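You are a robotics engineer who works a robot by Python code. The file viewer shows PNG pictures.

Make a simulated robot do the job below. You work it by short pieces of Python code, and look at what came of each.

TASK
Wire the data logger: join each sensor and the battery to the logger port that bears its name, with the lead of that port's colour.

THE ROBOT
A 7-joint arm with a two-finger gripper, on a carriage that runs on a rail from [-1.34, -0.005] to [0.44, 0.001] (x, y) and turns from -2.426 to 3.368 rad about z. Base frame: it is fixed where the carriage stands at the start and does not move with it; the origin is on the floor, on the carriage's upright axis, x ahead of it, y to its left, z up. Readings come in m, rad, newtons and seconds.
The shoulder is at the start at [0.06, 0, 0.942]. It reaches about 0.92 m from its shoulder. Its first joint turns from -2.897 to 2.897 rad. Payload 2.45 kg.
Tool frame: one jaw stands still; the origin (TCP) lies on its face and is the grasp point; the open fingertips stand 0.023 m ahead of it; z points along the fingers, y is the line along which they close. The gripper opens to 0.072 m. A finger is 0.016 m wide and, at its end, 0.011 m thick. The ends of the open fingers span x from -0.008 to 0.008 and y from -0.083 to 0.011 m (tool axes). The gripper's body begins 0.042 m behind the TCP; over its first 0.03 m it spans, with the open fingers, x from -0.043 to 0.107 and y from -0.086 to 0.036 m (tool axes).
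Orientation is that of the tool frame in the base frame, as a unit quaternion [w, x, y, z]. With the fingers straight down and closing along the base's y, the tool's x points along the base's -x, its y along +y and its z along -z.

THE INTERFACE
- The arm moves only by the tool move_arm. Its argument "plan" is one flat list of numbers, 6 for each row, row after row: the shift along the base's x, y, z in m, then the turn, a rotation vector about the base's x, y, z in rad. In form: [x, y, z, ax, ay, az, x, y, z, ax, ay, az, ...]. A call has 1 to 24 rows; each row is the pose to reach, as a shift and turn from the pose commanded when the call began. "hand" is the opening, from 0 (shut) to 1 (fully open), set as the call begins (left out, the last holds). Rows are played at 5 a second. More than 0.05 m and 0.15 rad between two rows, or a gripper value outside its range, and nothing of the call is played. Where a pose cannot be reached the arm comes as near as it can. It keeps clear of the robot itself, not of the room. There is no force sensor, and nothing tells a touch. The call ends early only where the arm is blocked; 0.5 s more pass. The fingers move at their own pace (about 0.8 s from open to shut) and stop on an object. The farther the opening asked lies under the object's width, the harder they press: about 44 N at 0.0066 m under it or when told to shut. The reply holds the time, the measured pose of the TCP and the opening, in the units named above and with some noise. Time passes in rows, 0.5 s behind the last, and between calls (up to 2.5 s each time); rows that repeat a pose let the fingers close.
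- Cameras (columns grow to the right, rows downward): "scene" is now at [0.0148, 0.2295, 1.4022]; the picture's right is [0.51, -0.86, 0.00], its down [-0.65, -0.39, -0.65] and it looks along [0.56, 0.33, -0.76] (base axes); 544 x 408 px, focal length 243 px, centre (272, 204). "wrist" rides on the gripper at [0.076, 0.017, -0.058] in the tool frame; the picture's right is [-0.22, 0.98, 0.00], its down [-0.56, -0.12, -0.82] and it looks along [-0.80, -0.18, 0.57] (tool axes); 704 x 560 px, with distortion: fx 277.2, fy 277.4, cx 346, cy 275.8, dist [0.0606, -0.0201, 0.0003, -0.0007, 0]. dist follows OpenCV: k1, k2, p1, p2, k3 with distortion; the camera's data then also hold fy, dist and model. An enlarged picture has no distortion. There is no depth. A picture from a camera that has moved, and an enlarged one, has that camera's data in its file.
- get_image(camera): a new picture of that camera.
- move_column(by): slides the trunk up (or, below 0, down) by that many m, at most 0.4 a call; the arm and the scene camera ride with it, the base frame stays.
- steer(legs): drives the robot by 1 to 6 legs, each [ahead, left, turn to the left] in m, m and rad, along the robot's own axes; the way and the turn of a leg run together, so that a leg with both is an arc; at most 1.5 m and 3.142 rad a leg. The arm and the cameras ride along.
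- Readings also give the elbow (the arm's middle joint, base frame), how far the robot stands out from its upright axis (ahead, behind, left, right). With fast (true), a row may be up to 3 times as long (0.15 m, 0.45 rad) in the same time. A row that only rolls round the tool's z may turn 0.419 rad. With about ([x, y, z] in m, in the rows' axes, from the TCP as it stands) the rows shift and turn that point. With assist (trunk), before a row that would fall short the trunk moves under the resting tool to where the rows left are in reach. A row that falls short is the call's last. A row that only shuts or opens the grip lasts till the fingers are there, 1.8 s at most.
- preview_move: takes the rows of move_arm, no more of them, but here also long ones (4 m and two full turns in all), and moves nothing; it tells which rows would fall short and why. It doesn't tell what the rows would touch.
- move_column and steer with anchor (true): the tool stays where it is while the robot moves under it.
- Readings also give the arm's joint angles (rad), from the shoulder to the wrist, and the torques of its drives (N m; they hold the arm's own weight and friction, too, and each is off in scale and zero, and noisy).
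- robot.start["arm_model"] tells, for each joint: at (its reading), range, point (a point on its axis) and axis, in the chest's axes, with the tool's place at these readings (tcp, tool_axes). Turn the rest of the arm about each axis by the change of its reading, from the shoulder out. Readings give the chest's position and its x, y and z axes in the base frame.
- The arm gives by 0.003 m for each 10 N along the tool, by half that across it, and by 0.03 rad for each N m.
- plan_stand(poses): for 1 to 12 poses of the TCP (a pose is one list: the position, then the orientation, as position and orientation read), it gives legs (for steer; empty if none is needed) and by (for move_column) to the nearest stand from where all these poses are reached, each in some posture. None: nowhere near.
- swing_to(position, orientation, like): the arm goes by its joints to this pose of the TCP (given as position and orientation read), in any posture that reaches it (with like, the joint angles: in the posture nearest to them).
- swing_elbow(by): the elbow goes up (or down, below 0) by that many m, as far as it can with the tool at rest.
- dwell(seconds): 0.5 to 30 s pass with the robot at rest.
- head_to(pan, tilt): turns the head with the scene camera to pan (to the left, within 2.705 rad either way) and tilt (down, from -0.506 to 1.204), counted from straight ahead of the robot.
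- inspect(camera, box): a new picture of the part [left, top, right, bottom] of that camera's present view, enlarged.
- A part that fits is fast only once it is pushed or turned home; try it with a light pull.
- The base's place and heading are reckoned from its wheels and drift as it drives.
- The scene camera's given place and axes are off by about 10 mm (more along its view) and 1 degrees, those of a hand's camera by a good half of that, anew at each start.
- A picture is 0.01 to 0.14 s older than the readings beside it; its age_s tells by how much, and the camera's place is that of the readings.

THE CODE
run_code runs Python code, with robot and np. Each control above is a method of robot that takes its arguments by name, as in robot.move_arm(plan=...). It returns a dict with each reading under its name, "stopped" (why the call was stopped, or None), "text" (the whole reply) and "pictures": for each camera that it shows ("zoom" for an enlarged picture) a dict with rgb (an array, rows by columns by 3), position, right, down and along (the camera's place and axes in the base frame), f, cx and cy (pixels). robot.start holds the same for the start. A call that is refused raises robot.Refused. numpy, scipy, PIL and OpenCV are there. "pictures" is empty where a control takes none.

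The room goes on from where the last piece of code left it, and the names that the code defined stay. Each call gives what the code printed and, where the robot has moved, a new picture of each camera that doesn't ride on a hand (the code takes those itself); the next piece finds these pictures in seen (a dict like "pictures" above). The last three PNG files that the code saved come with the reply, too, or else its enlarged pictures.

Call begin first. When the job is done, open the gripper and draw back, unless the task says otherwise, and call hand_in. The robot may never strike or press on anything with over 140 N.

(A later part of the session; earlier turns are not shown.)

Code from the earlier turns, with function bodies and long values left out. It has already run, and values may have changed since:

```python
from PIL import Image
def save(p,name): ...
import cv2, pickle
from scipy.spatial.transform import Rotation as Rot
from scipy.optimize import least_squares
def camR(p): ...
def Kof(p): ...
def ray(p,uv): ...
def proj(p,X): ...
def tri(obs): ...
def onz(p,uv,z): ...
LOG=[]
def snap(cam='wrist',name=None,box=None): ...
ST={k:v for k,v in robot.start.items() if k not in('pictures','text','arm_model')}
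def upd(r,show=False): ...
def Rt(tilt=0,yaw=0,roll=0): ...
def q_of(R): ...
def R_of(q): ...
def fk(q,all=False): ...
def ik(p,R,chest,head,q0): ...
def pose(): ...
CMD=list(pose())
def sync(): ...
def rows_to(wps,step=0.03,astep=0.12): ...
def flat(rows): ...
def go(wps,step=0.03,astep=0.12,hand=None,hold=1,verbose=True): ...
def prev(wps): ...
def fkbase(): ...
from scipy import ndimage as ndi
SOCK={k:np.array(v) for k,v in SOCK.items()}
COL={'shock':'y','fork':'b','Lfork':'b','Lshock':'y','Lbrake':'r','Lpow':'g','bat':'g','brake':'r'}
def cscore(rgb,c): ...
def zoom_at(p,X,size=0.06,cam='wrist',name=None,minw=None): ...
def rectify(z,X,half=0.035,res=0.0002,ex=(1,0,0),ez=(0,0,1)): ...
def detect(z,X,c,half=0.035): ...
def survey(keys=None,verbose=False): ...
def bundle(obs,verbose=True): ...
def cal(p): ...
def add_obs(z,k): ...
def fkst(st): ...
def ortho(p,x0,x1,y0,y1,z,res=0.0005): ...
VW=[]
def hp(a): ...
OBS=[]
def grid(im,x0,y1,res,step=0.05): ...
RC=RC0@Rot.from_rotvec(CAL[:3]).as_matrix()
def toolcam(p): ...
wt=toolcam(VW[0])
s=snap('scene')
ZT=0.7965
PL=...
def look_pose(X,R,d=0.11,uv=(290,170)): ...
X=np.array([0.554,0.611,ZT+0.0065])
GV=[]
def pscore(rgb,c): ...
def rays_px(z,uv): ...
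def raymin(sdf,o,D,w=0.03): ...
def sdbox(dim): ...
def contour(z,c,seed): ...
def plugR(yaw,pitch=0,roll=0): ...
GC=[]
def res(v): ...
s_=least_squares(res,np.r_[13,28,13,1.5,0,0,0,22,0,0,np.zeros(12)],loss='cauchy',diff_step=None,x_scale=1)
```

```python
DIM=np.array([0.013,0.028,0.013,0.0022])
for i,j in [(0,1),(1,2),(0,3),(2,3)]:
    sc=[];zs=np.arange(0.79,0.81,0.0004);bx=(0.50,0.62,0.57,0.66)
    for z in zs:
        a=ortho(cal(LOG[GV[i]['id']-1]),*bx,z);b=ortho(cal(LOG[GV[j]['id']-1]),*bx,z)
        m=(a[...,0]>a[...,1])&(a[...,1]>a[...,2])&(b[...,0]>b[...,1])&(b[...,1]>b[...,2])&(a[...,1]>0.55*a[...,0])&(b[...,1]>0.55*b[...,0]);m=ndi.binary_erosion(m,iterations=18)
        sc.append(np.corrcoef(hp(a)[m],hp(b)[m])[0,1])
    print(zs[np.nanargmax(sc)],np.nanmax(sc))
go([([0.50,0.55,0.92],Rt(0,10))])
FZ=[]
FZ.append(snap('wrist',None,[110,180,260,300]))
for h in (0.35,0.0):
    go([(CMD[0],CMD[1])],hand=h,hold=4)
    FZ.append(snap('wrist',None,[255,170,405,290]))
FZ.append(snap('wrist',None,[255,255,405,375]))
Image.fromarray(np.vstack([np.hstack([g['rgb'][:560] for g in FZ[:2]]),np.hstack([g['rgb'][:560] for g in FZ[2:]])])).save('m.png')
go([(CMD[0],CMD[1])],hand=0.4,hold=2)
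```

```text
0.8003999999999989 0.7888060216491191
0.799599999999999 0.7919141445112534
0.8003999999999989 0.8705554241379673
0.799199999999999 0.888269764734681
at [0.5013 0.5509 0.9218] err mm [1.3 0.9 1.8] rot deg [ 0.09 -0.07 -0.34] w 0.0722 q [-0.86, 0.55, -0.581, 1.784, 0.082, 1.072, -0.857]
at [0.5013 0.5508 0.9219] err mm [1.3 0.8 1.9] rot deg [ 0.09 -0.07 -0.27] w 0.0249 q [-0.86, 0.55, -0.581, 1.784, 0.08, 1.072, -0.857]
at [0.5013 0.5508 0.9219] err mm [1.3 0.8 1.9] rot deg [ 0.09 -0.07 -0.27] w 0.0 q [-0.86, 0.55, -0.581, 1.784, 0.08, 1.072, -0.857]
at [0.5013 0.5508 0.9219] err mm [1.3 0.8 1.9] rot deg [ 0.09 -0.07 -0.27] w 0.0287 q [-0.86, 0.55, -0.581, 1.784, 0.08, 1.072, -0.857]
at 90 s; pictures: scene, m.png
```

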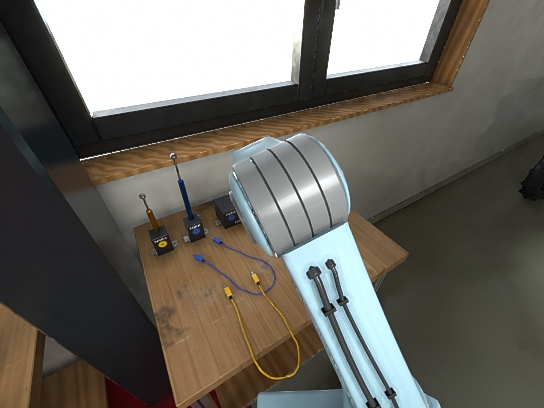

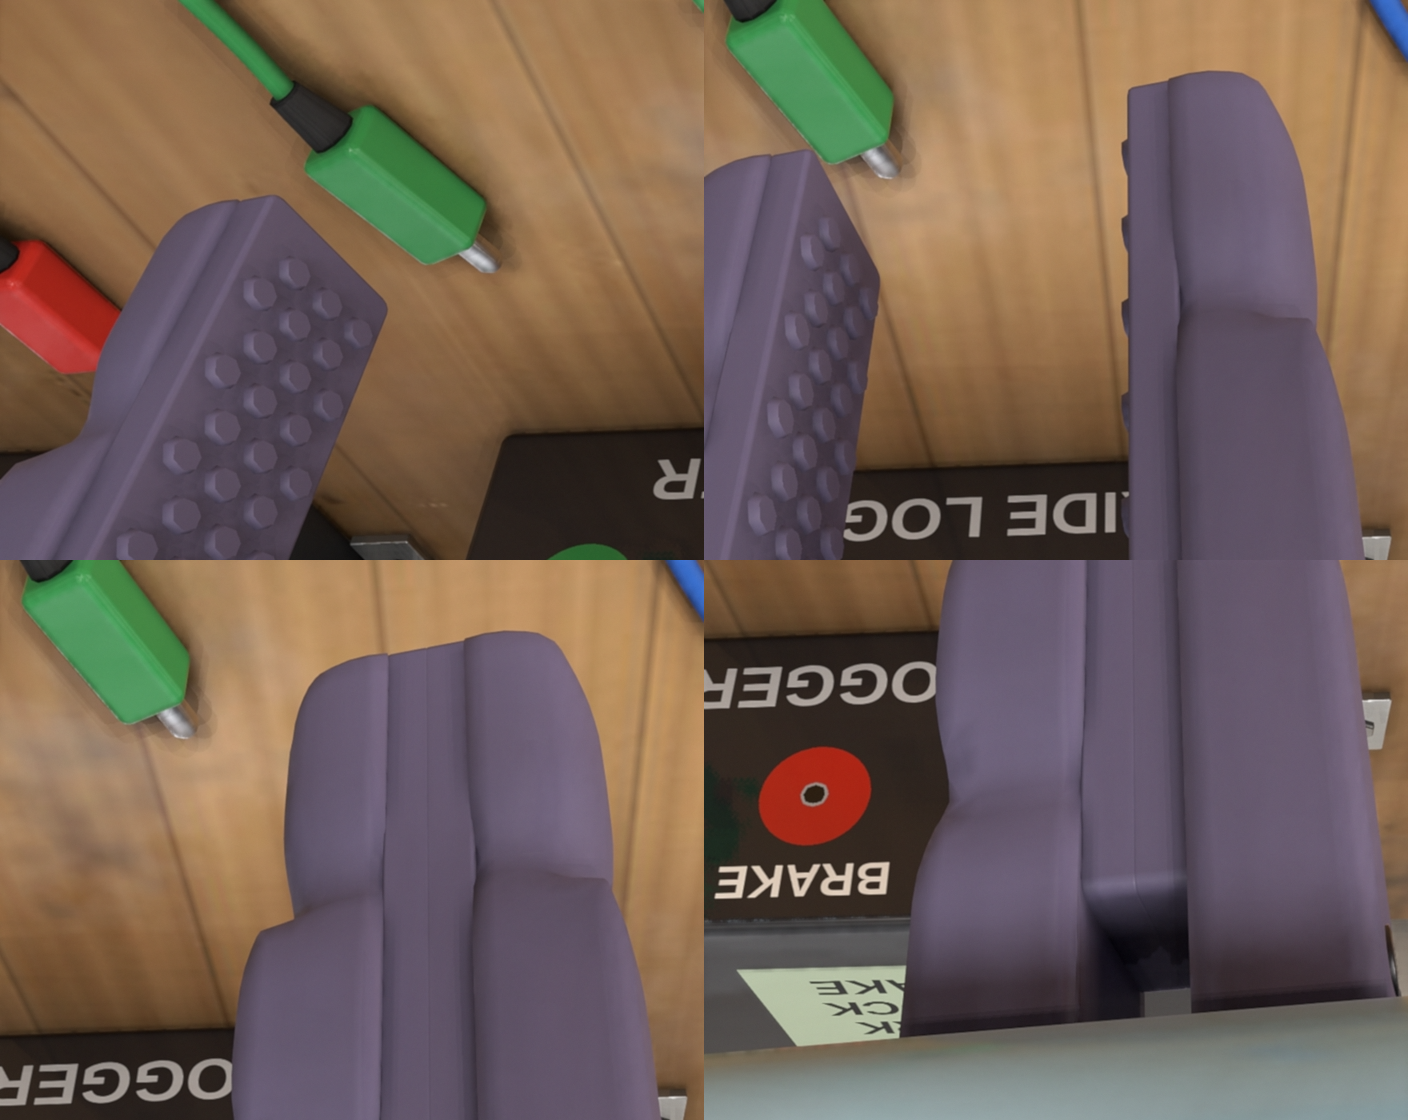

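```python
ZT=0.7995
def tri_f(lst):
    ob=[]
    for p,uv,w in lst:
        q=toolcam(p);q['position']=q['position']+[0,w,0];ob.append((q,uv))
    return tri(ob)
print(tri_f([(FZ[0],(274,195),0.0722),(FZ[1],(104,150),0.0249),(FZ[2],(428,88),0)]))
print(tri_f([(FZ[0],(388,309),0.0722),(FZ[1],(176,277),0.0249)]))
for p,uv in [(FZ[2],(428,88)),(FZ[2],(428,500)),(FZ[3],(430,310))]:
    o,v=ray(toolcam(p),uv);print(o+v*(0.0075-o[0])/v[0])
```

```text
(array([0.0089, 0.0024, 0.0221]), [0.0004451699505302152, 0.0009983660683150536, 0.0005933927756846578])
(array([-0.0085,  0.0004,  0.0246]), [0.00011995296593833346, 0.00011995296593831885])
[0.0075 0.0027 0.0239]
[ 0.0075  0.0024 -0.015 ]
[ 0.0075  0.0024 -0.0289]
at 90 s; pictures: none, as the robot has not moved
```

```python
TC=np.array([0.0716,0.0141,-0.0606]);wt=toolcam(VW[0])
TILT=20
RP=Rt(TILT).T   # plug axes (x right, y forward, z up) in tool axes at a nominal grip
def sdboot(P):
    t=np.clip((-P[:,1]-0.014)/0.011,0,1);r=0.0048-0.0016*t
    return np.maximum(np.hypot(P[:,0],P[:,2])-r,np.maximum(P[:,1]+0.014,-P[:,1]-0.025))
def finger_mask(z,pts,margin=0.0009):
    # rays that pass through the fixed finger (tool frame camera)
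    D=rays_px(z,pts);o=z['position']
    f=lambda P:sdbox(np.array([0.016,0.014,0.066,0.0003]))(P-np.array([0,0.007,-0.010]))
    c=np.array([0,0.005,0.012])
    return raymin(lambda P:f(P+c),o-c,D,0.04)<margin
def fit_plug(zr,c,C0,R0,prior_deg=(20,3,3),prior_mm=(20,20,20),draw=None):
    z=toolcam(zr);pts,out,nr=contour(z,c,proj(z,C0)[0]);D=rays_px(z,pts);o=z['position']
    base=~finger_mask(z,pts)
    def P(v): return C0+R0@v[:3]*1e-3,R0@plugR(*v[3:6])
    def rs(v,m):
        C,R=P(v);return raymin(sdbox(DIM),R.T@(o-C),D[m]@R)*1e3
    v=np.zeros(6);m=base&(out.max(1)>70)
    if m.sum()<60: m=base
    for sc in (2.0,0.5,0.12,0.06):
        s=least_squares(lambda v:np.r_[rs(v,m)/sc,3*v[:3]/np.array(prior_mm),3*v[3:]/np.array(prior_deg)],v,loss='cauchy',diff_step=None,max_nfev=25)
        v=s.x;C,R=P(v)
        m=base&(raymin(sdboot,R.T@(o-C),D@R)>0.0005)
    e=rs(v,m);inl=np.abs(e)<0.12
    J=s.jac;sd=np.sqrt(np.diag(np.linalg.inv(J.T@J)))*2
    if draw:
        im=z['rgb'].copy()
        for p_,k in zip(pts[m],inl): cv2.circle(im,(int(p_[0]),int(p_[1])),1,(255,255,255) if k else (255,0,255),-1)
        draw_plug(im,z,C,R);Image.fromarray(im).save(draw)
    return dict(C=C,R=R,v=v,n=int(inl.sum()),of=int(m.sum()),rms=float(np.sqrt((e[inl]**2).mean())),sd=sd)
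def draw_plug(im,z,C,R,pin=0.014):
    cs=np.array([[a,b,c] for a in(-1,1) for b in(-1,1) for c in(-1,1)])*DIM[:3]/2
    uv=proj(z,C+cs@R.T)
    for i in range(8):
        for j in range(i):
            if bin(i^j).count('1')==1: cv2.line(im,tuple(np.int32(uv[i])),tuple(np.int32(uv[j])),(0,255,255),1,cv2.LINE_AA)
    a=proj(z,C+np.array([[0,-0.025,0],[0,0.014+pin,0]])@R.T);cv2.line(im,tuple(np.int32(a[0])),tuple(np.int32(a[1])),(255,255,0),1,cv2.LINE_AA)
def tzoom(Xt,size=0.06,name=None,minw=None):
    q=dict(wt);return zoom_at(q,Xt,size,name=name,minw=minw)
def eul(R): return Rot.from_matrix(R).as_euler('ZXY',degrees=True)
def see_plug(k,draw='f.png'):
    P,R=pose();x,y,yaw=PL[k]
    C0=R.T@(np.array([x,y,ZT+0.0065])-P);R0=R.T@plugR(yaw)
    f=fit_plug(tzoom(C0,0.07),k[0],C0,R0,prior_deg=(20,2,2),draw=draw)
    Cw=CMD[0]+R@f['C'];e=eul(R@f['R'])
    print(k,'world(cmd)',Cw,'ypr',np.round(e,1),'n',f['n'],f['of'],'rms %.3f'%f['rms'],'sd',np.round(f['sd'],2))
    PL[k]=(Cw[0],Cw[1],e[0]);f['Cw']=Cw;f['yaw']=e[0]
    return f
# plug centre relative to the TCP at the grip, in (right, forward, up)
GRIP=np.array([0.0065,0.0065,-0.0243+0.0052])
def grip_pose(Cw,yaw,gap=0.0,up=0.0):
    return np.array(Cw)-plugR(yaw)@(GRIP+[gap,0,0])+[0,0,up],Rt(TILT,yaw)
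x,y,yaw=PL['b2']
P,R=grip_pose([x,y-0.003,ZT+0.0065],22,gap=0.008,up=0.04)
go([(P+[0,-0.04,0.03],R),(P,R)],hand=0.45);upd(robot.dwell(seconds=0.5))
f=see_plug('b2');w=snap('wrist','w.png')
```

```text
at [0.4022 0.6733 0.8633] err mm [-0.8  0.8 -1.8] rot deg [ 0.01  0.28 -0.11] w 0.0321 q [-0.803, 0.742, -0.333, 1.587, 0.45, 0.679, -0.965]
b2 world(cmd) [0.4193 0.6844 0.8084] ypr [26.9 -0.2 -0.2] n 216 218 rms 0.037 sd [0.1  0.22 0.21 0.17 0.35 0.41]
at 92 s; pictures: scene, f.png, w.png
```

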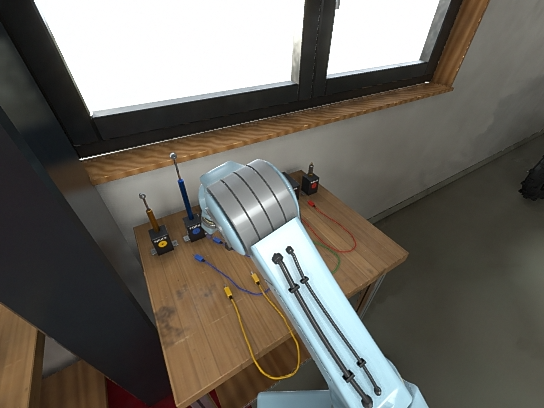

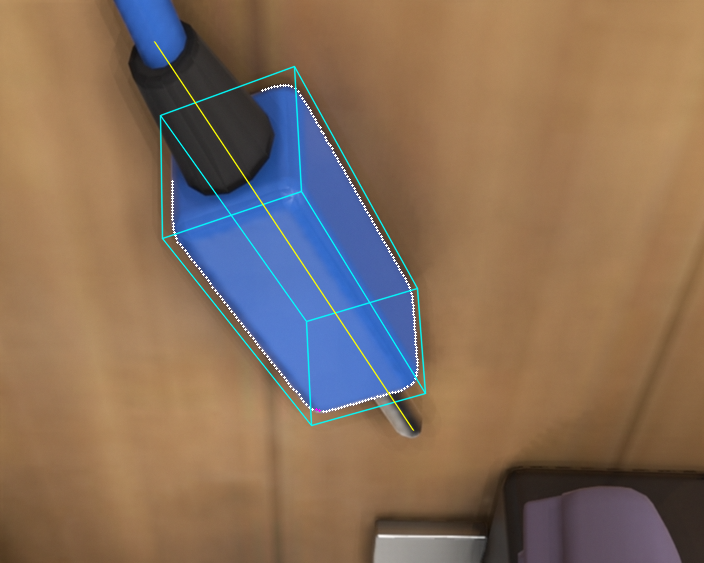

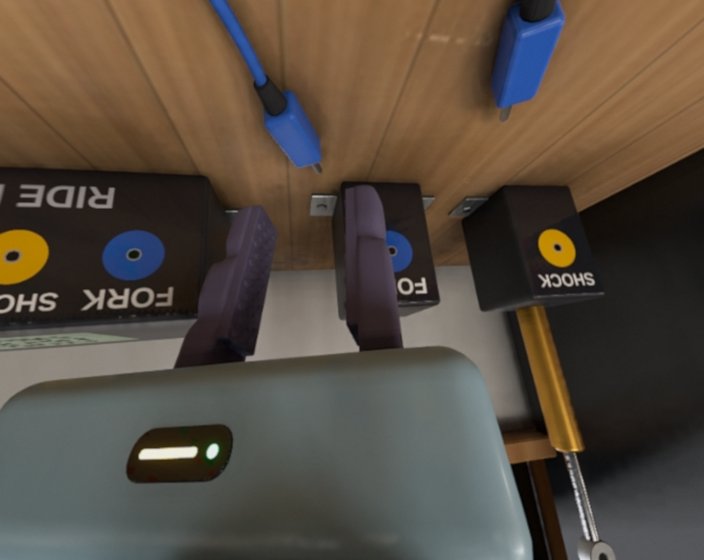

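```python
P,R=grip_pose(f['Cw'],23,gap=0.005,up=0.008)
go([(P+[0,0,0.02],R),(P,R)],step=0.012,hand=0.38);upd(robot.dwell(seconds=0.5))
f=see_plug('b2');w=snap('wrist','w.png');print(RP.T@f['C'], ST['joint torques'])
```

```text
at [0.412  0.6752 0.8335] err mm [ 0.8  1.3 -2. ] rot deg [ 0.08  0.14 -0.2 ] w 0.0266 q [-0.764, 0.785, -0.305, 1.595, 0.515, 0.63, -1.04]
b2 world(cmd) [0.4186 0.6845 0.8073] ypr [22.   1.8 -1.8] n 68 176 rms 0.047 sd [0.28 0.82 0.58 0.41 0.97 0.91]
[ 0.011   0.0069 -0.0282] [-0.05, -25.15, -1.95, -5.37, 0.0, -0.21, 0.07]
at 94 s; pictures: scene, f.png, w.png
```

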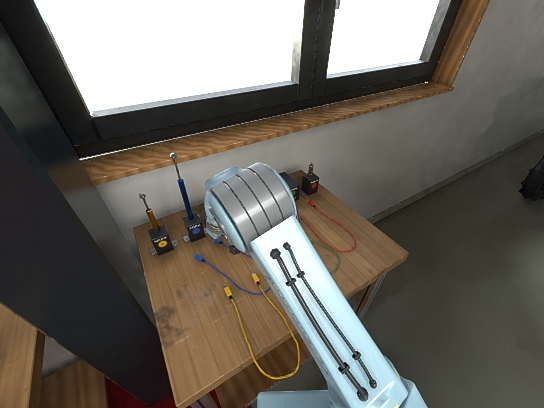

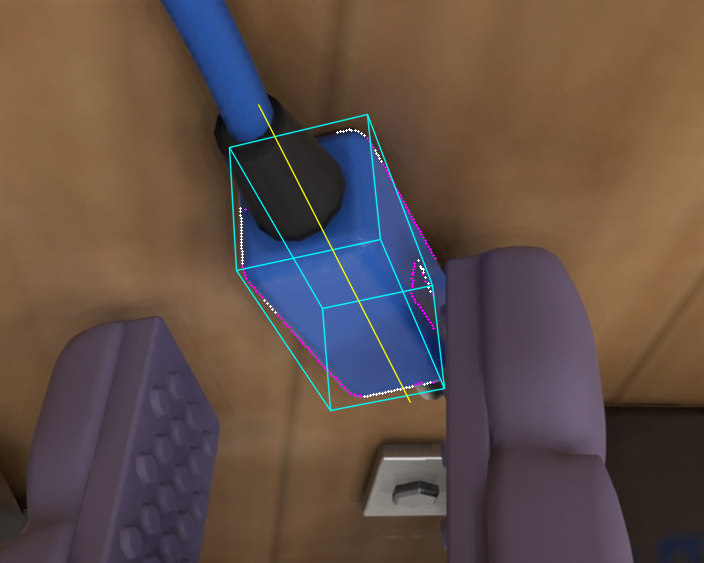

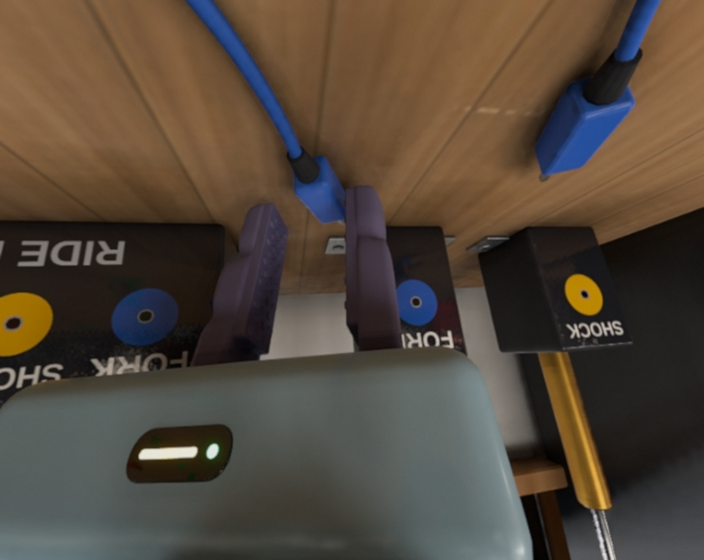

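```python
_contour0=contour
def contour(z,c,seed):
    pts,out,nr=_contour0(z,c,seed)
    h=cv2.convexHull(pts.astype(np.float32))
    d=np.array([cv2.pointPolygonTest(h,(float(a),float(b)),True) for a,b in pts])
    k=d<3.0
    return pts[k],out[k],nr[k]
PL['b2']=(0.4193,0.6844,26.9)
f=see_plug('b2');print(RP.T@f['C'])
```

```text
b2 world(cmd) [0.418  0.6829 0.8082] ypr [26.9 -0.5 -1.7] n 130 140 rms 0.038 sd [0.1  0.28 0.18 0.21 0.37 0.59]
[ 0.0097  0.0056 -0.0274]
at 94 s; pictures: f.png
```

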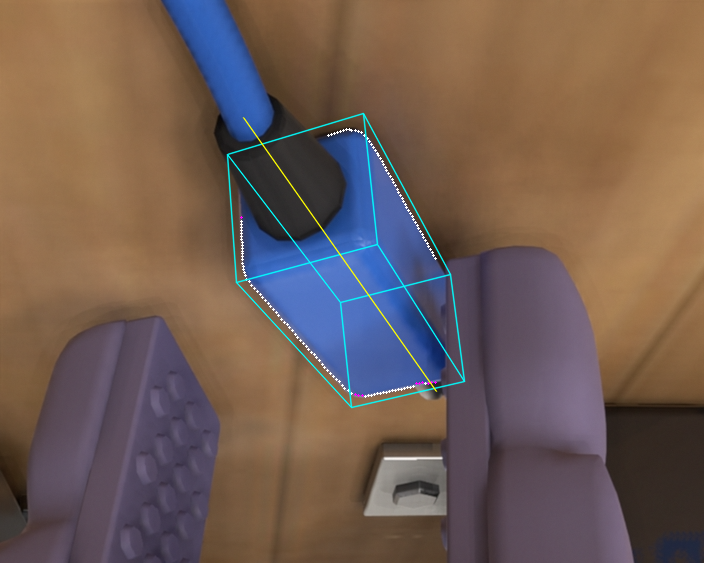

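```python
P,R=grip_pose(f['Cw'],23,gap=0.002);P2,_=grip_pose(f['Cw'],23,gap=0.0007)
go([(P,R),(P2,R)],step=0.004)
f=see_plug('b2');print(RP.T@f['C'], ST['joint torques'])
go([(P2,R)],hand=0.24,hold=1,verbose=False)
go([(P2,R)],hand=0.0,hold=4)
def in_hand(c,draw='h.png',C0=None,R0=None):
    C0=RP@GRIP if C0 is None else C0;R0=RP if R0 is None else R0
    f=fit_plug(tzoom(C0,0.05),c,C0,R0,prior_deg=(1,15,1),prior_mm=(1,10,10),draw=draw)
    f['tip']=f['C']+f['R']@[0,0.028,0]
    print('in hand',np.round(RP.T@f['C']*1e3,2),'ypr',np.round(eul(RP.T@f['R']),2),'tip',np.round(RP.T@f['tip']*1e3,2),'n',f['n'],f['of'],'rms %.3f'%f['rms'],'sd',np.round(f['sd'],2))
    return f
h=in_hand('b')
```

```text
at [0.4137 0.674  0.827 ] err mm [-0.2 -0.1 -0.3] rot deg [ 0.08  0.14 -0.2 ] w 0.0266 q [-0.752, 0.796, -0.291, 1.599, 0.525, 0.613, -1.049]
b2 world(cmd) [0.4185 0.6832 0.8071] ypr [26.7 -0.5 -1.7] n 102 106 rms 0.043 sd [0.11 0.3  0.18 0.24 0.38 0.66]
[ 0.0078  0.0066 -0.0201] [-0.33, -24.61, -2.01, -5.9, -0.02, -0.15, 0.01]
at [0.4136 0.674  0.827 ] err mm [-0.3 -0.1 -0.3] rot deg [ 0.08  0.14 -0.2 ] w 0.0114 q [-0.752, 0.796, -0.293, 1.599, 0.525, 0.613, -1.049]
in hand [  6.58   7.29 -20.1 ] ypr [-0.21 -0.78 -0.45] tip [  6.68  35.29 -20.48] n 87 120 rms 0.038 sd [0.11 0.4  0.24 0.3  0.53 0.76]
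at 98 s; pictures: scene, f.png, h.png
```

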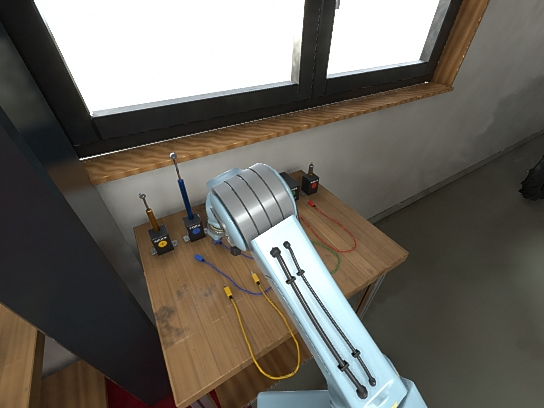

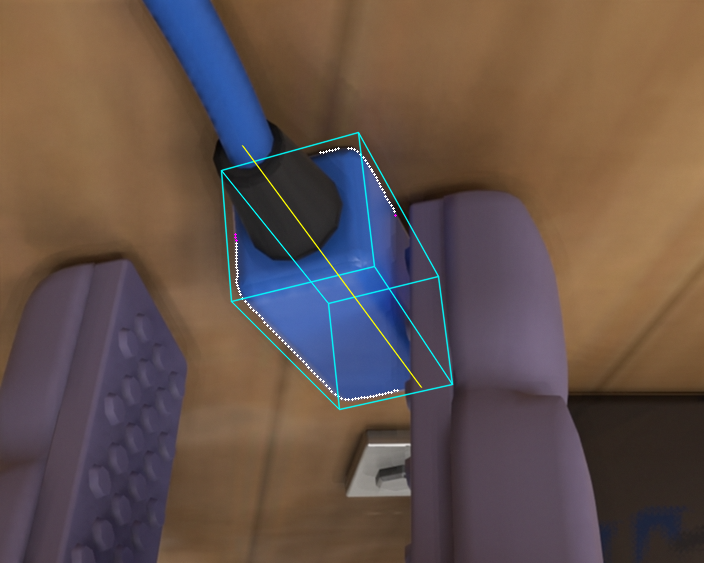

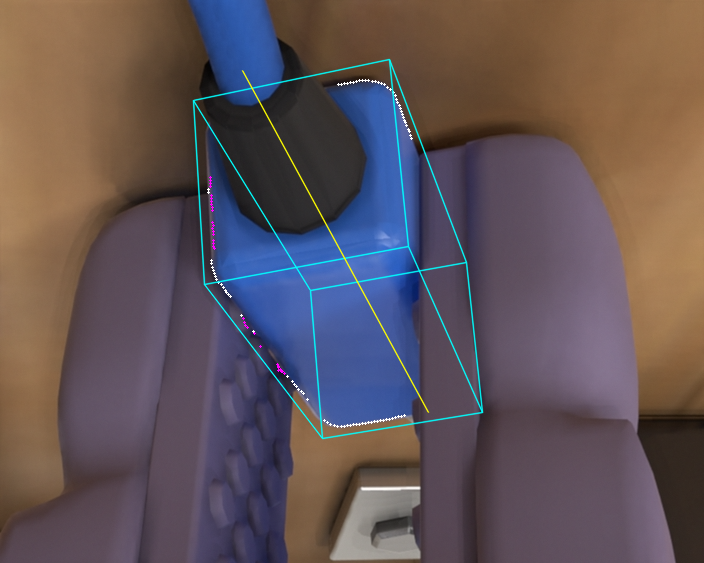

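```python
P,R=CMD[0].copy(),CMD[1].copy()
go([(P+[0,-0.005,0.015],R),(P+[0.0,-0.025,0.04],R)],step=0.015)
def tip_pose(tipw,h,R=None):
    R=Rt(TILT) if R is None else R
    return np.array(tipw)-R@h['tip'],R
go([tip_pose(SOCK['Lfork']+[0,-0.03,0],h)],step=0.02)
upd(robot.dwell(seconds=0.5))
h=in_hand('b');w=snap('wrist','w.png')
REF={}
FACE={'shock':(-0.020,0.020),'fork':(-0.020,0.020),'brake':(-0.020,0.020),'bat':(-0.028,0.028),'Lfork':(-0.024,0.035),'Lshock':(-0.035,0.035),'Lbrake':(-0.035,0.035),'Lpow':(-0.035,0.024)}
def occl(z,Pts,w,h=None,m=0.001):
    o=z['position'];D=Pts.reshape(-1,3)-o;D/=np.linalg.norm(D,axis=1)[:,None]
    def hit(lo,hi,o,D):
        with np.errstate(divide='ignore',invalid='ignore'):
            a=(np.array(lo)-m-o)/D;b=(np.array(hi)+m-o)/D
        return (np.minimum(a,b).max(1)<np.maximum(a,b).min(1))&(np.maximum(a,b).min(1)>0)
    k=hit([-0.008,0,-0.05],[0.009,0.016,0.023],o,D)|hit([-0.008,-w-0.016,-0.05],[0.009,-w+0.0003,0.023],o,D)|hit([-0.022,-0.09,-0.09],[0.022,0.04,-0.042],o,D)
    if h is not None:
        o2=h['R'].T@(o-h['C']);D2=D@h['R']
        k|=hit([-0.0065,-0.03,-0.0065],[0.0065,0.014,0.0065],o2,D2)|hit([-0.003,0,-0.003],[0.003,0.028,0.003],o2,D2)
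    return k.reshape(Pts.shape[:-1])
def make_ref(zr,k,h=None):
    R=R_of(zr['state']['orientation']);P=np.array(zr['state']['position'])
    z=cal(zr);S=SOCK[k].copy()
    for i in range(2):
        d=detect(z,S,COL[k],half=0.025)
        if d is None: return None
        S=z['position']+(d['P']-z['position'])*12.07/d['r']
    im,Pw=rectify(z,S,half=0.035)
    uv=proj(z,Pw.reshape(-1,3)).reshape(350,350,2);H,W=z['rgb'].shape[:2]
    Pt=((Pw-z['position'])@camR(z))@RC.T+TC
    ok=(uv[...,0]>3)&(uv[...,0]<W-4)&(uv[...,1]>3)&(uv[...,1]<H-4)&~occl(toolcam(zr),Pt,zr['state']['gripper_width'],h)
    g=Pw-S;ok&=(g[...,0]>FACE[k][0])&(g[...,0]<FACE[k][1])&(g[...,2]<0.027)&(g[...,2]>-0.035)
    return dict(im=im,ok=ok,dist=np.linalg.norm(S-z['position']),S=S,score=ok[40:240,75:275].mean()-1.0*np.linalg.norm(S-z['position']))
for k in SOCK:
    c=[make_ref(LOG[o['id']],k) for o in OBS if o['k']==k];c=[x for x in c if x]
    REF[k]=max(c,key=lambda x:x['score']);print(k,REF[k]['dist'],REF[k]['score'])
ims=[(REF[k]['im']*(0.4+0.6*REF[k]['ok'][...,None])).astype(np.uint8) for k in SOCK]
Image.fromarray(np.vstack([np.hstack(ims[:4]),np.hstack(ims[4:])])).save('m.png')
```

```text
at [0.4138 0.6498 0.8674] err mm [-0.1  0.7  0.1] rot deg [ 0.08  0.14 -0.2 ] w 0.0114 q [-0.784, 0.689, -0.319, 1.677, 0.48, 0.642, -1.026]
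at [0.4845 0.6576 0.8633] err mm [ 1.3  0.2 -1.7] rot deg [ 0.03  0.04 -0.24] w 0.0114 q [-0.808, 0.728, -0.492, 1.672, 0.524, 0.627, -0.74]
in hand [  6.72   7.5  -20.2 ] ypr [-0.44 -0.36  0.05] tip [  6.94  35.5  -20.38] n 128 133 rms 0.032 sd [0.11 0.36 0.2  0.17 0.34 0.39]
shock 0.22597688491586324 0.7740231150841368
fork 0.21077374015632724 0.7892262598436728
Lfork 0.21605336154224414 0.7839466384577558
Lshock 0.2083320401201417 0.7916679598798583
Lbrake 0.20905929278605473 0.7909407072139453
Lpow 0.1959705048525394 0.8040294951474606
bat 0.1925432868900518 0.8074567131099482
brake 0.22025765424140062 0.7797423457585994
at 101 s; pictures: scene, h.png, w.png, m.png
```

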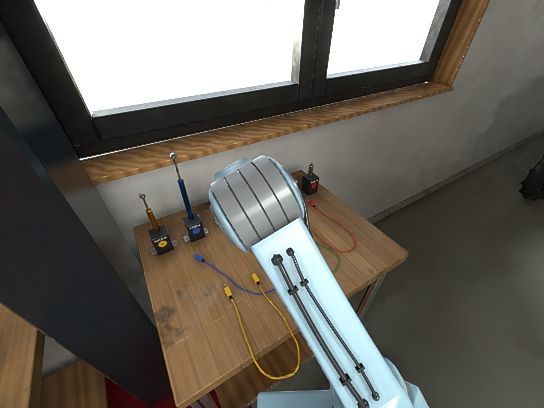

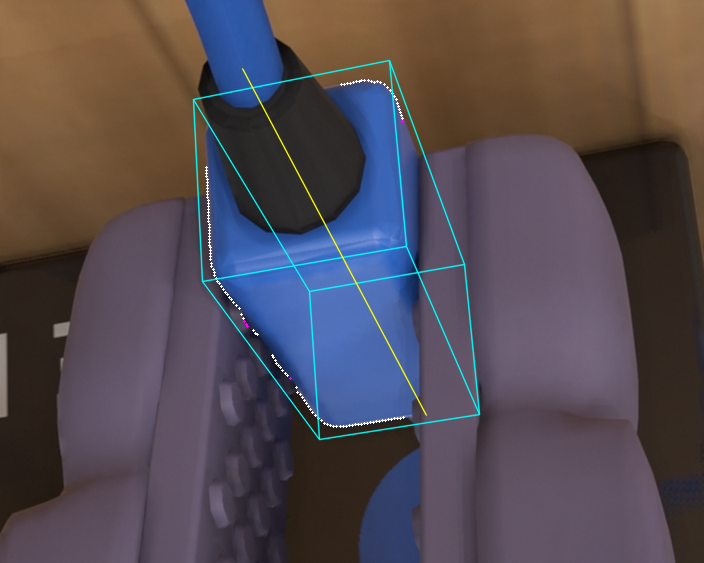

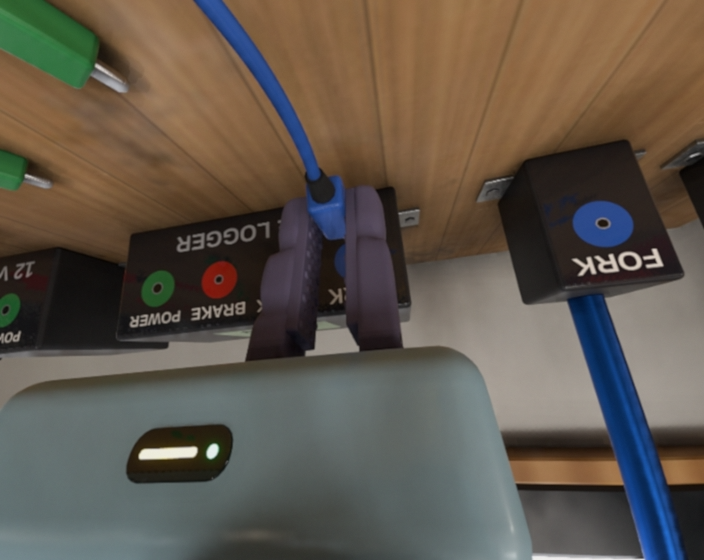

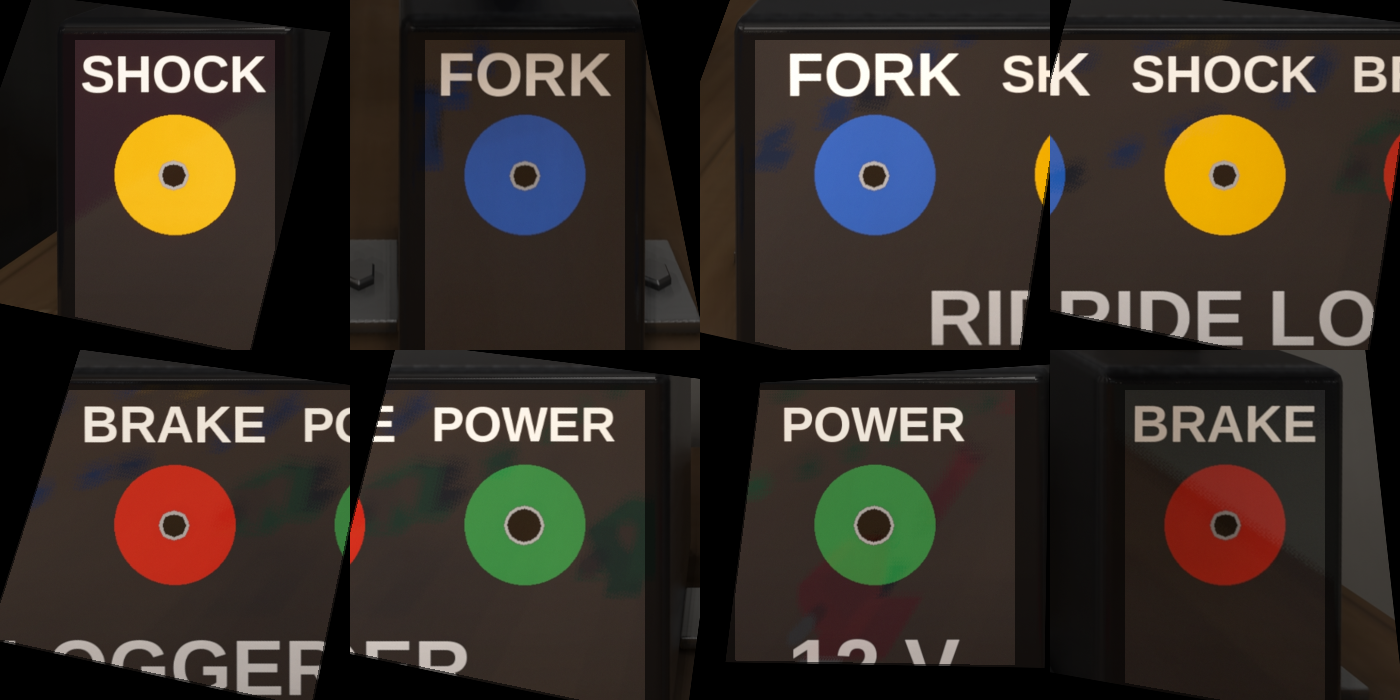

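```python
def feat(im):
    v=im.max(2).astype(np.float32);return v
def softbin(v,ok):
    lo=np.percentile(v[ok],20);return np.clip((v-lo-15)/45,0,1)
def track(k,h=None,draw='t.png',S0=None):
    P,R=pose();w=ST['gripper_width']
    S=R.T@(SOCK[k]-P) if S0 is None else S0
    z=toolcam(tzoom(S+R.T@[0,0,0.006],0.075));H,W=z['rgb'].shape[:2]
    ex,ez=R.T@[1,0,0],R.T@[0,0,1];ey=R.T@[0,1,0]
    ref=REF[k];g=(np.arange(350)-174.5)*0.0002
    G=g[None,:,None]*ex-g[:,None,None]*ez
    V=feat(z['rgb']);A=softbin(feat(ref['im']),ref['ok'])
    Rc=camR(z)
    def uvof(S):
        c=(S+G-z['position'])@Rc;return np.stack([c[...,0]/c[...,2]*z['f']+z['cx'],c[...,1]/c[...,2]*z['f']+z['cy']],-1).astype(np.float32)
    def warp(S):
        uv=uvof(S);return cv2.remap(V,uv[...,0],uv[...,1],cv2.INTER_LINEAR)
    def mask(S):
        uv=uvof(S);return ref['ok']&(uv[...,0]>4)&(uv[...,0]<W-5)&(uv[...,1]>4)&(uv[...,1]<H-5)&~occl(z,S+G,w,h,0.0006)
    # coarse search in the face plane
    ok=mask(S);B=softbin(warp(S),ok);best=None
    Ab=cv2.GaussianBlur(A,(0,0),2);Bb=B*ok;okf=ok.astype(np.float32)
    Bb=cv2.GaussianBlur(Bb,(0,0),2)/(cv2.GaussianBlur(okf,(0,0),2)+1e-6)
    for dy in range(-26,27,2):
        for dx in range(-26,27,2):
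            e=np.mean((np.roll(Ab,(dy,dx),(0,1))[ok]-Bb[ok])**2)
            if best is None or e<best[0]: best=(e,dx,dy)
    S=S+best[1]*0.0002*ex-best[2]*0.0002*ez
    Bs=np.c_[ex,ey,ez]
    for sg in (3,1.5,1.0):
        ok=mask(S);okf=ok.astype(np.float32);den=cv2.GaussianBlur(okf,(0,0),sg)+1e-6
        bl=lambda a:(cv2.GaussianBlur((a*okf).astype(np.float32),(0,0),sg)/den)[ok]
        Ab=bl(A);lo=np.percentile(warp(S)[ok],20)
        fn=lambda v:bl(np.clip((warp(S+Bs@v*1e-3)-lo-15)/45,0,1))-Ab
        v=np.zeros(3)
        for it in range(8):
            r=fn(v);J=np.stack([(fn(v+d*0.08)-fn(v-d*0.08))/0.16 for d in np.eye(3)],1)
            wg=1/(1+(r/0.3)**2);Hs=J.T@(J*wg[:,None]);dv=-np.linalg.solve(Hs+0.05*np.eye(3),J.T@(r*wg));v+=np.clip(dv,-1.5,1.5)
            if np.abs(dv).max()<0.01: break
        S=S+Bs@v*1e-3
    r=fn(np.zeros(3));out=dict(S=S,rms=float(np.sqrt((r**2).mean())),sd=np.sqrt(np.diag(np.linalg.inv(Hs)))*0.5,Sw=P+R@S)
    if h is not None: out['d']=R@(S-h['tip'])
    if draw:
        uv=uvof(S);im=cv2.remap(z['rgb'],uv[...,0],uv[...,1],cv2.INTER_LINEAR);im=cv2.resize(im,None,fx=2,fy=2)
        A2=cv2.resize(A,None,fx=2,fy=2);ok2=cv2.resize(ok.astype(np.uint8),None,fx=2,fy=2)>0
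        e=cv2.Canny((A2*255).astype(np.uint8),100,200)>0;im[e&ok2]=(0,255,0);im[e&~ok2]=(255,120,255);Image.fromarray(im).save(draw)
    print(k,'socket',out['Sw'],'hole-tip mm',np.round(out.get('d',np.zeros(3))*1e3,2),'rms %.3f'%out['rms'],'sd',np.round(out['sd'],2))
    return out
t=track('Lfork',h)
for k in ('Lbrake','Lpow','fork'):
    t2=track(k,h,draw='t2.png');print('   implies',(t2['Sw']-SOCK[k]+SOCK['Lfork']))
```

```text
Lfork socket [0.4924 0.7219 0.8447] hole-tip mm [ 1.66 29.69  2.07] rms 0.093 sd [0.04 0.18 0.04]
Lbrake socket [0.5805 0.7227 0.8445] hole-tip mm [89.83 30.52  1.9 ] rms 0.058 sd [0.02 0.03 0.01]
   implies [0.4926 0.7225 0.8448]
Lpow socket [0.6253 0.7236 0.8442] hole-tip mm [134.57  31.35   1.62] rms 0.037 sd [0.04 0.04 0.01]
   implies [0.4933 0.723  0.8446]
fork socket [0.3692 0.7203 0.8451] hole-tip mm [-121.51   28.08    2.51] rms 0.043 sd [0.03 0.04 0.01]
   implies [0.4934 0.7208 0.8448]
at 101 s; pictures: t.png, t2.png
```

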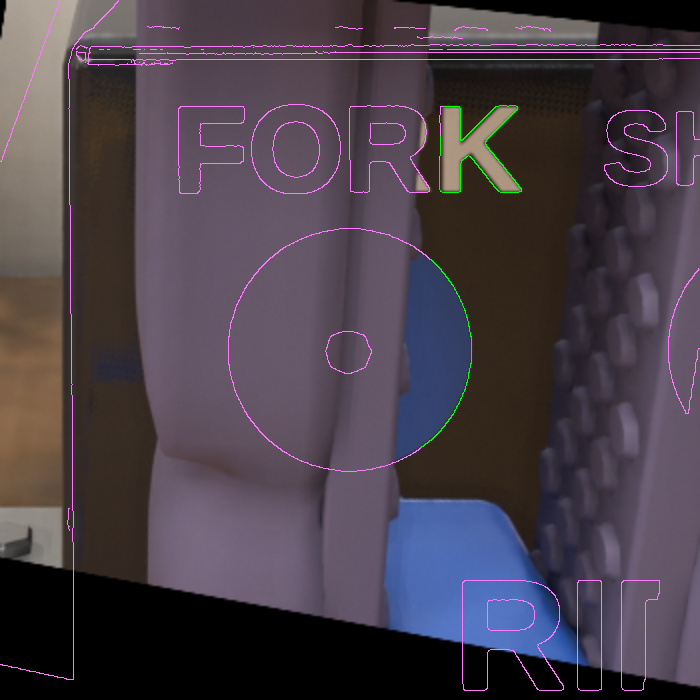

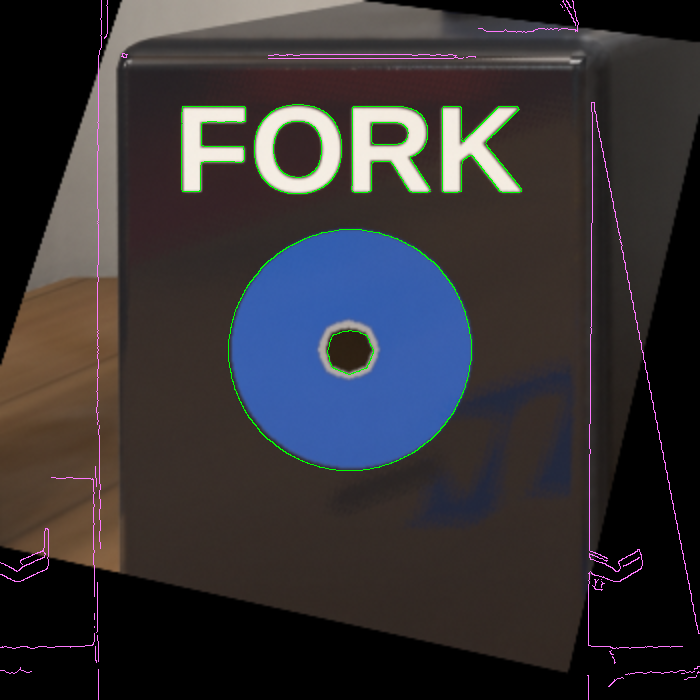

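```python
def force(tau0):
    C=np.array(ST['chest axes']).T;p,R,pts,axs=fk(np.array(ST['joint angles']),True)
    tip=p+R@(RP@np.array([0.0065,0.03,-0.02]))
    J=np.array([np.cross(axs[i],tip-pts[i]) for i in range(7)])
    wg=1/np.array([1.0,1.5,0.8,0.8,0.15,0.15,0.15])
    F=np.linalg.lstsq(J*wg[:,None],(np.array(ST['joint torques'])-tau0)*wg,rcond=None)[0]
    return C@F   # force the arm exerts
def align(k,h,dist,tol=0.00035,n=6):
    t=track(k,h)
    for i in range(n):
        e=t['d']-[0,dist,0]
        if max(abs(e[0]),abs(e[2]))<tol and abs(e[1])<0.0015: break
        go([(CMD[0]+e*(1 if np.linalg.norm(e)>0.003 else 0.9),CMD[1])],step=0.006,hold=2,verbose=False)
        t=track(k,h)
    return t
t=align('Lfork',h,0.010,tol=0.001)
t=align('Lfork',h,0.003)
print(ST['joint torques'],CMD[0],pose()[0])
```

```text
Lfork socket [0.4921 0.7207 0.8449] hole-tip mm [ 1.39 28.48  2.32] rms 0.097 sd [0.04 0.17 0.05]
Lfork socket [0.4901 0.7138 0.847 ] hole-tip mm [-1.01  2.79  0.96] rms 0.215 sd [0.07 0.26 0.08]
Lfork socket [0.4909 0.7193 0.8449] hole-tip mm [ 0.46 15.02 -1.15] rms 0.188 sd [0.04 0.18 0.05]
Lfork socket [0.4911 0.7185 0.8441] hole-tip mm [-0.17  9.35 -0.2 ] rms 0.221 sd [0.04 0.19 0.06]
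Lfork socket [0.4911 0.7188 0.844 ] hole-tip mm [-0.11  9.63 -0.28] rms 0.225 sd [0.04 0.18 0.05]
Lfork socket [0.4914 0.7217 0.8455] hole-tip mm [ 1.08  5.45 -0.47] rms 0.108 sd [0.05 0.18 0.06]
Lfork socket [0.4914 0.7217 0.8455] hole-tip mm [-0.28  3.41 -0.45] rms 0.109 sd [0.05 0.18 0.06]
Lfork socket [0.4913 0.7213 0.8456] hole-tip mm [-0.32  3.1  -0.55] rms 0.106 sd [0.05 0.2  0.07]
Lfork socket [0.4926 0.7218 0.845 ] hole-tip mm [0.66 2.77 0.46] rms 0.092 sd [0.05 0.16 0.06]
Lfork socket [0.4925 0.7209 0.8458] hole-tip mm [-0.39  2.7   0.68] rms 0.106 sd [0.05 0.19 0.07]
Lfork socket [0.4922 0.7232 0.8443] hole-tip mm [ 0.37  4.64 -0.65] rms 0.116 sd [0.05 0.18 0.06]
[-0.37, -24.35, -3.58, -5.8, -0.03, -0.19, 0.09] [0.4846 0.6825 0.8666] [0.485  0.6831 0.8654]
at 108 s; pictures: scene, t.png
```

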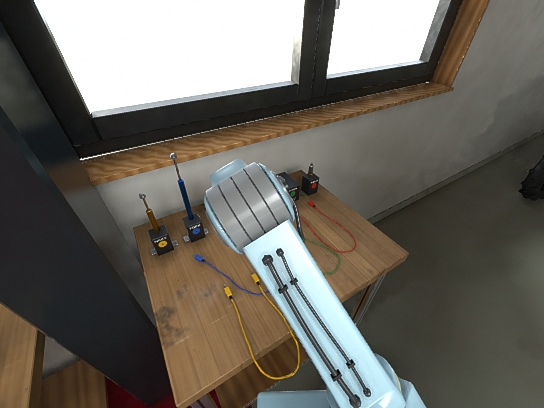

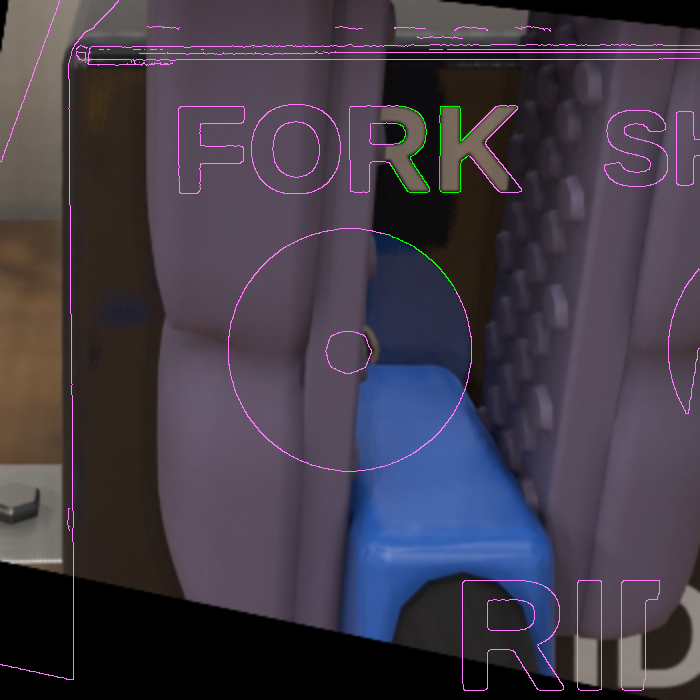

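```python
def edge_model(ref):
    im=cv2.GaussianBlur(ref['im'].astype(np.float32),(0,0),1.0);v=im.max(2)
    gx,gy=cv2.Sobel(v,cv2.CV_32F,1,0)/8,cv2.Sobel(v,cv2.CV_32F,0,1)/8
    e=cv2.Canny(v.astype(np.uint8),60,110,L2gradient=True)>0
    ok=ndi.binary_erosion(ref['ok'],iterations=4);yy,xx=np.nonzero(e&ok)
    p=np.c_[xx,yy].astype(float);n=np.c_[gx[yy,xx],gy[yy,xx]];n/=np.linalg.norm(n,axis=1)[:,None]
    samp=lambda q:np.stack([ndi.map_coordinates(im[...,k],[q[...,1],q[...,0]],order=1) for k in range(3)],-1)
    cd=samp(p+2.5*n)-samp(p-2.5*n);mag=np.linalg.norm(cd,axis=1);cd/=mag[:,None]
    ts=np.arange(-3,3.01,0.25);pr=(samp(p[:,None]+ts[None,:,None]*n[:,None])*cd[:,None]).sum(2)
    g=np.maximum(np.gradient(pr,axis=1),0)**3;p=p+((g*ts).sum(1)/g.sum(1))[:,None]*n
    xy=(p-174.5)*0.0002*[1,-1];k=(mag>60)&(np.hypot(*xy.T)>0.006)
    return dict(xy=xy[k],n=(n*[1,-1])[k],cd=cd[k])
for k in REF: REF[k]['E']=edge_model(REF[k])
def track_img(zr,k,S,R,w,h=None,ydep=None,wide=True):
    z=toolcam(zr);H,W=z['rgb'].shape[:2];E=REF[k]['E'];Rc=camR(z);o=z['position']
    ex,ey,ez=R.T@[1,0,0],R.T@[0,1,0],R.T@[0,0,1]
    im=cv2.GaussianBlur(z['rgb'].astype(np.float32),(0,0),1.2)
    G=E['xy'][:,:1]*ex+E['xy'][:,1:]*ez;N=E['n'][:,:1]*ex+E['n'][:,1:]*ez
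    def uvof(P):
        c=(P-o)@Rc;return np.stack([c[...,0]/c[...,2]*z['f']+z['cx'],c[...,1]/c[...,2]*z['f']+z['cy']],-1)
    def samp(P):
        uv=uvof(P);return np.stack([ndi.map_coordinates(im[...,j],[uv[...,1],uv[...,0]],order=1,mode='nearest') for j in range(3)],-1)
    def vis(S):
        uv=uvof(S+G);return (uv[:,0]>10)&(uv[:,0]<W-10)&(uv[:,1]>10)&(uv[:,1]<H-10)&~occl(z,S+G,w,h,0.0008)
    if ydep is not None:
        S=o+(S-o)*(ydep-o@ey)/((S-o)@ey)
    if wide:
        best=None
        for dx in np.arange(-0.005,0.0051,0.0005):
            for dz in np.arange(-0.005,0.0051,0.0005):
                S1=S+dx*ex+dz*ez;m=vis(S1)
                if m.sum()<25: continue
                c=((samp(S1+G[m]+N[m]*0.0005)-samp(S1+G[m]-N[m]*0.0005))*E['cd'][m]).sum(1)
                sc=np.clip(c,-30,30).sum()/(m.sum()+30)
                if best is None or sc>best[0]: best=(sc,S1)
        if best is None: return None
        S=best[1]
    for rng in (0.9,0.7,0.6,0.5,0.5,0.5):
        m=vis(S)
        if m.sum()<25: return None
        ts=np.arange(-rng,rng+1e-6,0.05)
        pr=(samp(S+G[m][:,None]+ts[None,:,None]*1e-3*N[m][:,None])*E['cd'][m][:,None]).sum(2)
        g=ndi.gaussian_filter1d(np.gradient(pr,axis=1),2,axis=1);j=g.argmax(1);gm=g.max(1)
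        g3=np.maximum(g-0.6*gm[:,None],0);d=(g3*ts).sum(1)/(g3.sum(1)+1e-9)
        good=(gm>1.0)&(j>1)&(j<len(ts)-2)
        if good.sum()<20: return None
        r=S+G[m]-o;nn=E['n'][m];J=np.c_[nn[:,0],-(nn[:,0]*(r@ex)+nn[:,1]*(r@ez))/(r@ey),nn[:,1]][good];d=d[good]
        v=np.zeros(3)
        for it in range(5):
            wg=1/(1+((d-J@v)/0.08)**2)/0.15**2/6
            Hs=J.T@(J*wg[:,None]);b=J.T@(d*wg)
            if ydep is not None: Hs[1,1]+=1/0.2**2;b[1]+=(ydep-S@ey)*1e3/0.2**2
            else: Hs[1,1]+=0.01
            v=np.linalg.solve(Hs+1e-3*np.eye(3),b)
        S=S+np.c_[ex,ey,ez]@np.clip(v,-4,4)*1e-3
    res=d-J@v
    return dict(S=S,n=int((np.abs(res)<0.15).sum()),of=int(m.sum()),sd=np.sqrt(np.diag(np.linalg.inv(Hs+1e-3*np.eye(3)))),z=z,pts=uvof(S+G),m=m)
def track(k,h=None,draw='t.png',verbose=True,nb=True):
    P,R=pose();w=ST['gripper_width'];imp=[];txt=''
    if nb:
        for j in sorted(SOCK,key=lambda j:abs(SOCK[j][0]-SOCK[k][0]))[1:]:
            if abs(SOCK[j][0]-SOCK[k][0])>0.135 or j in DONE or len(imp)>=2: continue
            S=R.T@(SOCK[j]-P)
            if occl(wt,S[None],w,h,0.002)[0]: continue
            zr=tzoom(S+R.T@[0,0,0.006],0.075)
            if zr is None: continue
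            r=track_img(zr,j,S,R,w,h)
            if r and r['n']>300 and r['n']>0.6*r['of']:
                imp.append(P+R@r['S']-SOCK[j]+SOCK[k]);txt+=' | %s %s'%(j,np.round((imp[-1]-P-R@h['tip'])*1e3,1))
    Sw=np.mean(imp,0) if imp else SOCK[k]
    S=R.T@(Sw-P);zr=tzoom(S+R.T@[0,0,0.008],0.07)
    r0=track_img(zr,k,S,R,w,h)
    r=track_img(zr,k,S,R,w,h,ydep=(Sw-P)[1]) if imp else r0
    if r is None:
        print('no local track',txt);return dict(S=S,d=R@(S-h['tip']),Sw=Sw,weak=True)
    r['Sw']=P+R@r['S'];r['d']=R@(r['S']-h['tip'])
    if draw:
        im=r['z']['rgb'].copy()
        for p_,m_ in zip(r['pts'],r['m']):
            if 0<=p_[0]<im.shape[1]-1 and 0<=p_[1]<im.shape[0]-1: im[int(round(p_[1])),int(round(p_[0]))]=(0,255,0) if m_ else (255,150,255)
        draw_plug(im,r['z'],h['C'],h['R']);Image.fromarray(im).save(draw)
    if verbose: print(k,'hole-tip',np.round(r['d']*1e3,2),'n',r['n'],r['of'],'| alone',None if r0 is None else np.round(R@(r0['S']-h['tip'])*1e3,1),txt)
    return r
DONE=set()
for i in range(2): t=track('Lfork',h)
h=in_hand('b')
```

```text
Lfork hole-tip [ 0.44  4.98 -0.7 ] n 265 266 | alone [ 0.4  4.7 -0.6]  | Lbrake [ 0.5  5.3 -0.4] | fork [ 0.6  4.7 -0.9]
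Lfork hole-tip [ 0.44  4.98 -0.7 ] n 265 266 | alone [ 0.4  4.7 -0.6]  | Lbrake [ 0.5  5.3 -0.4] | fork [ 0.6  4.7 -0.9]
in hand [  6.38   6.45 -18.39] ypr [-0.07  6.5  -2.35] tip [  6.41  34.27 -15.22] n 80 85 rms 0.034 sd [0.22 0.46 0.52 0.67 1.69 0.77]
at 108 s; pictures: t.png, h.png
```

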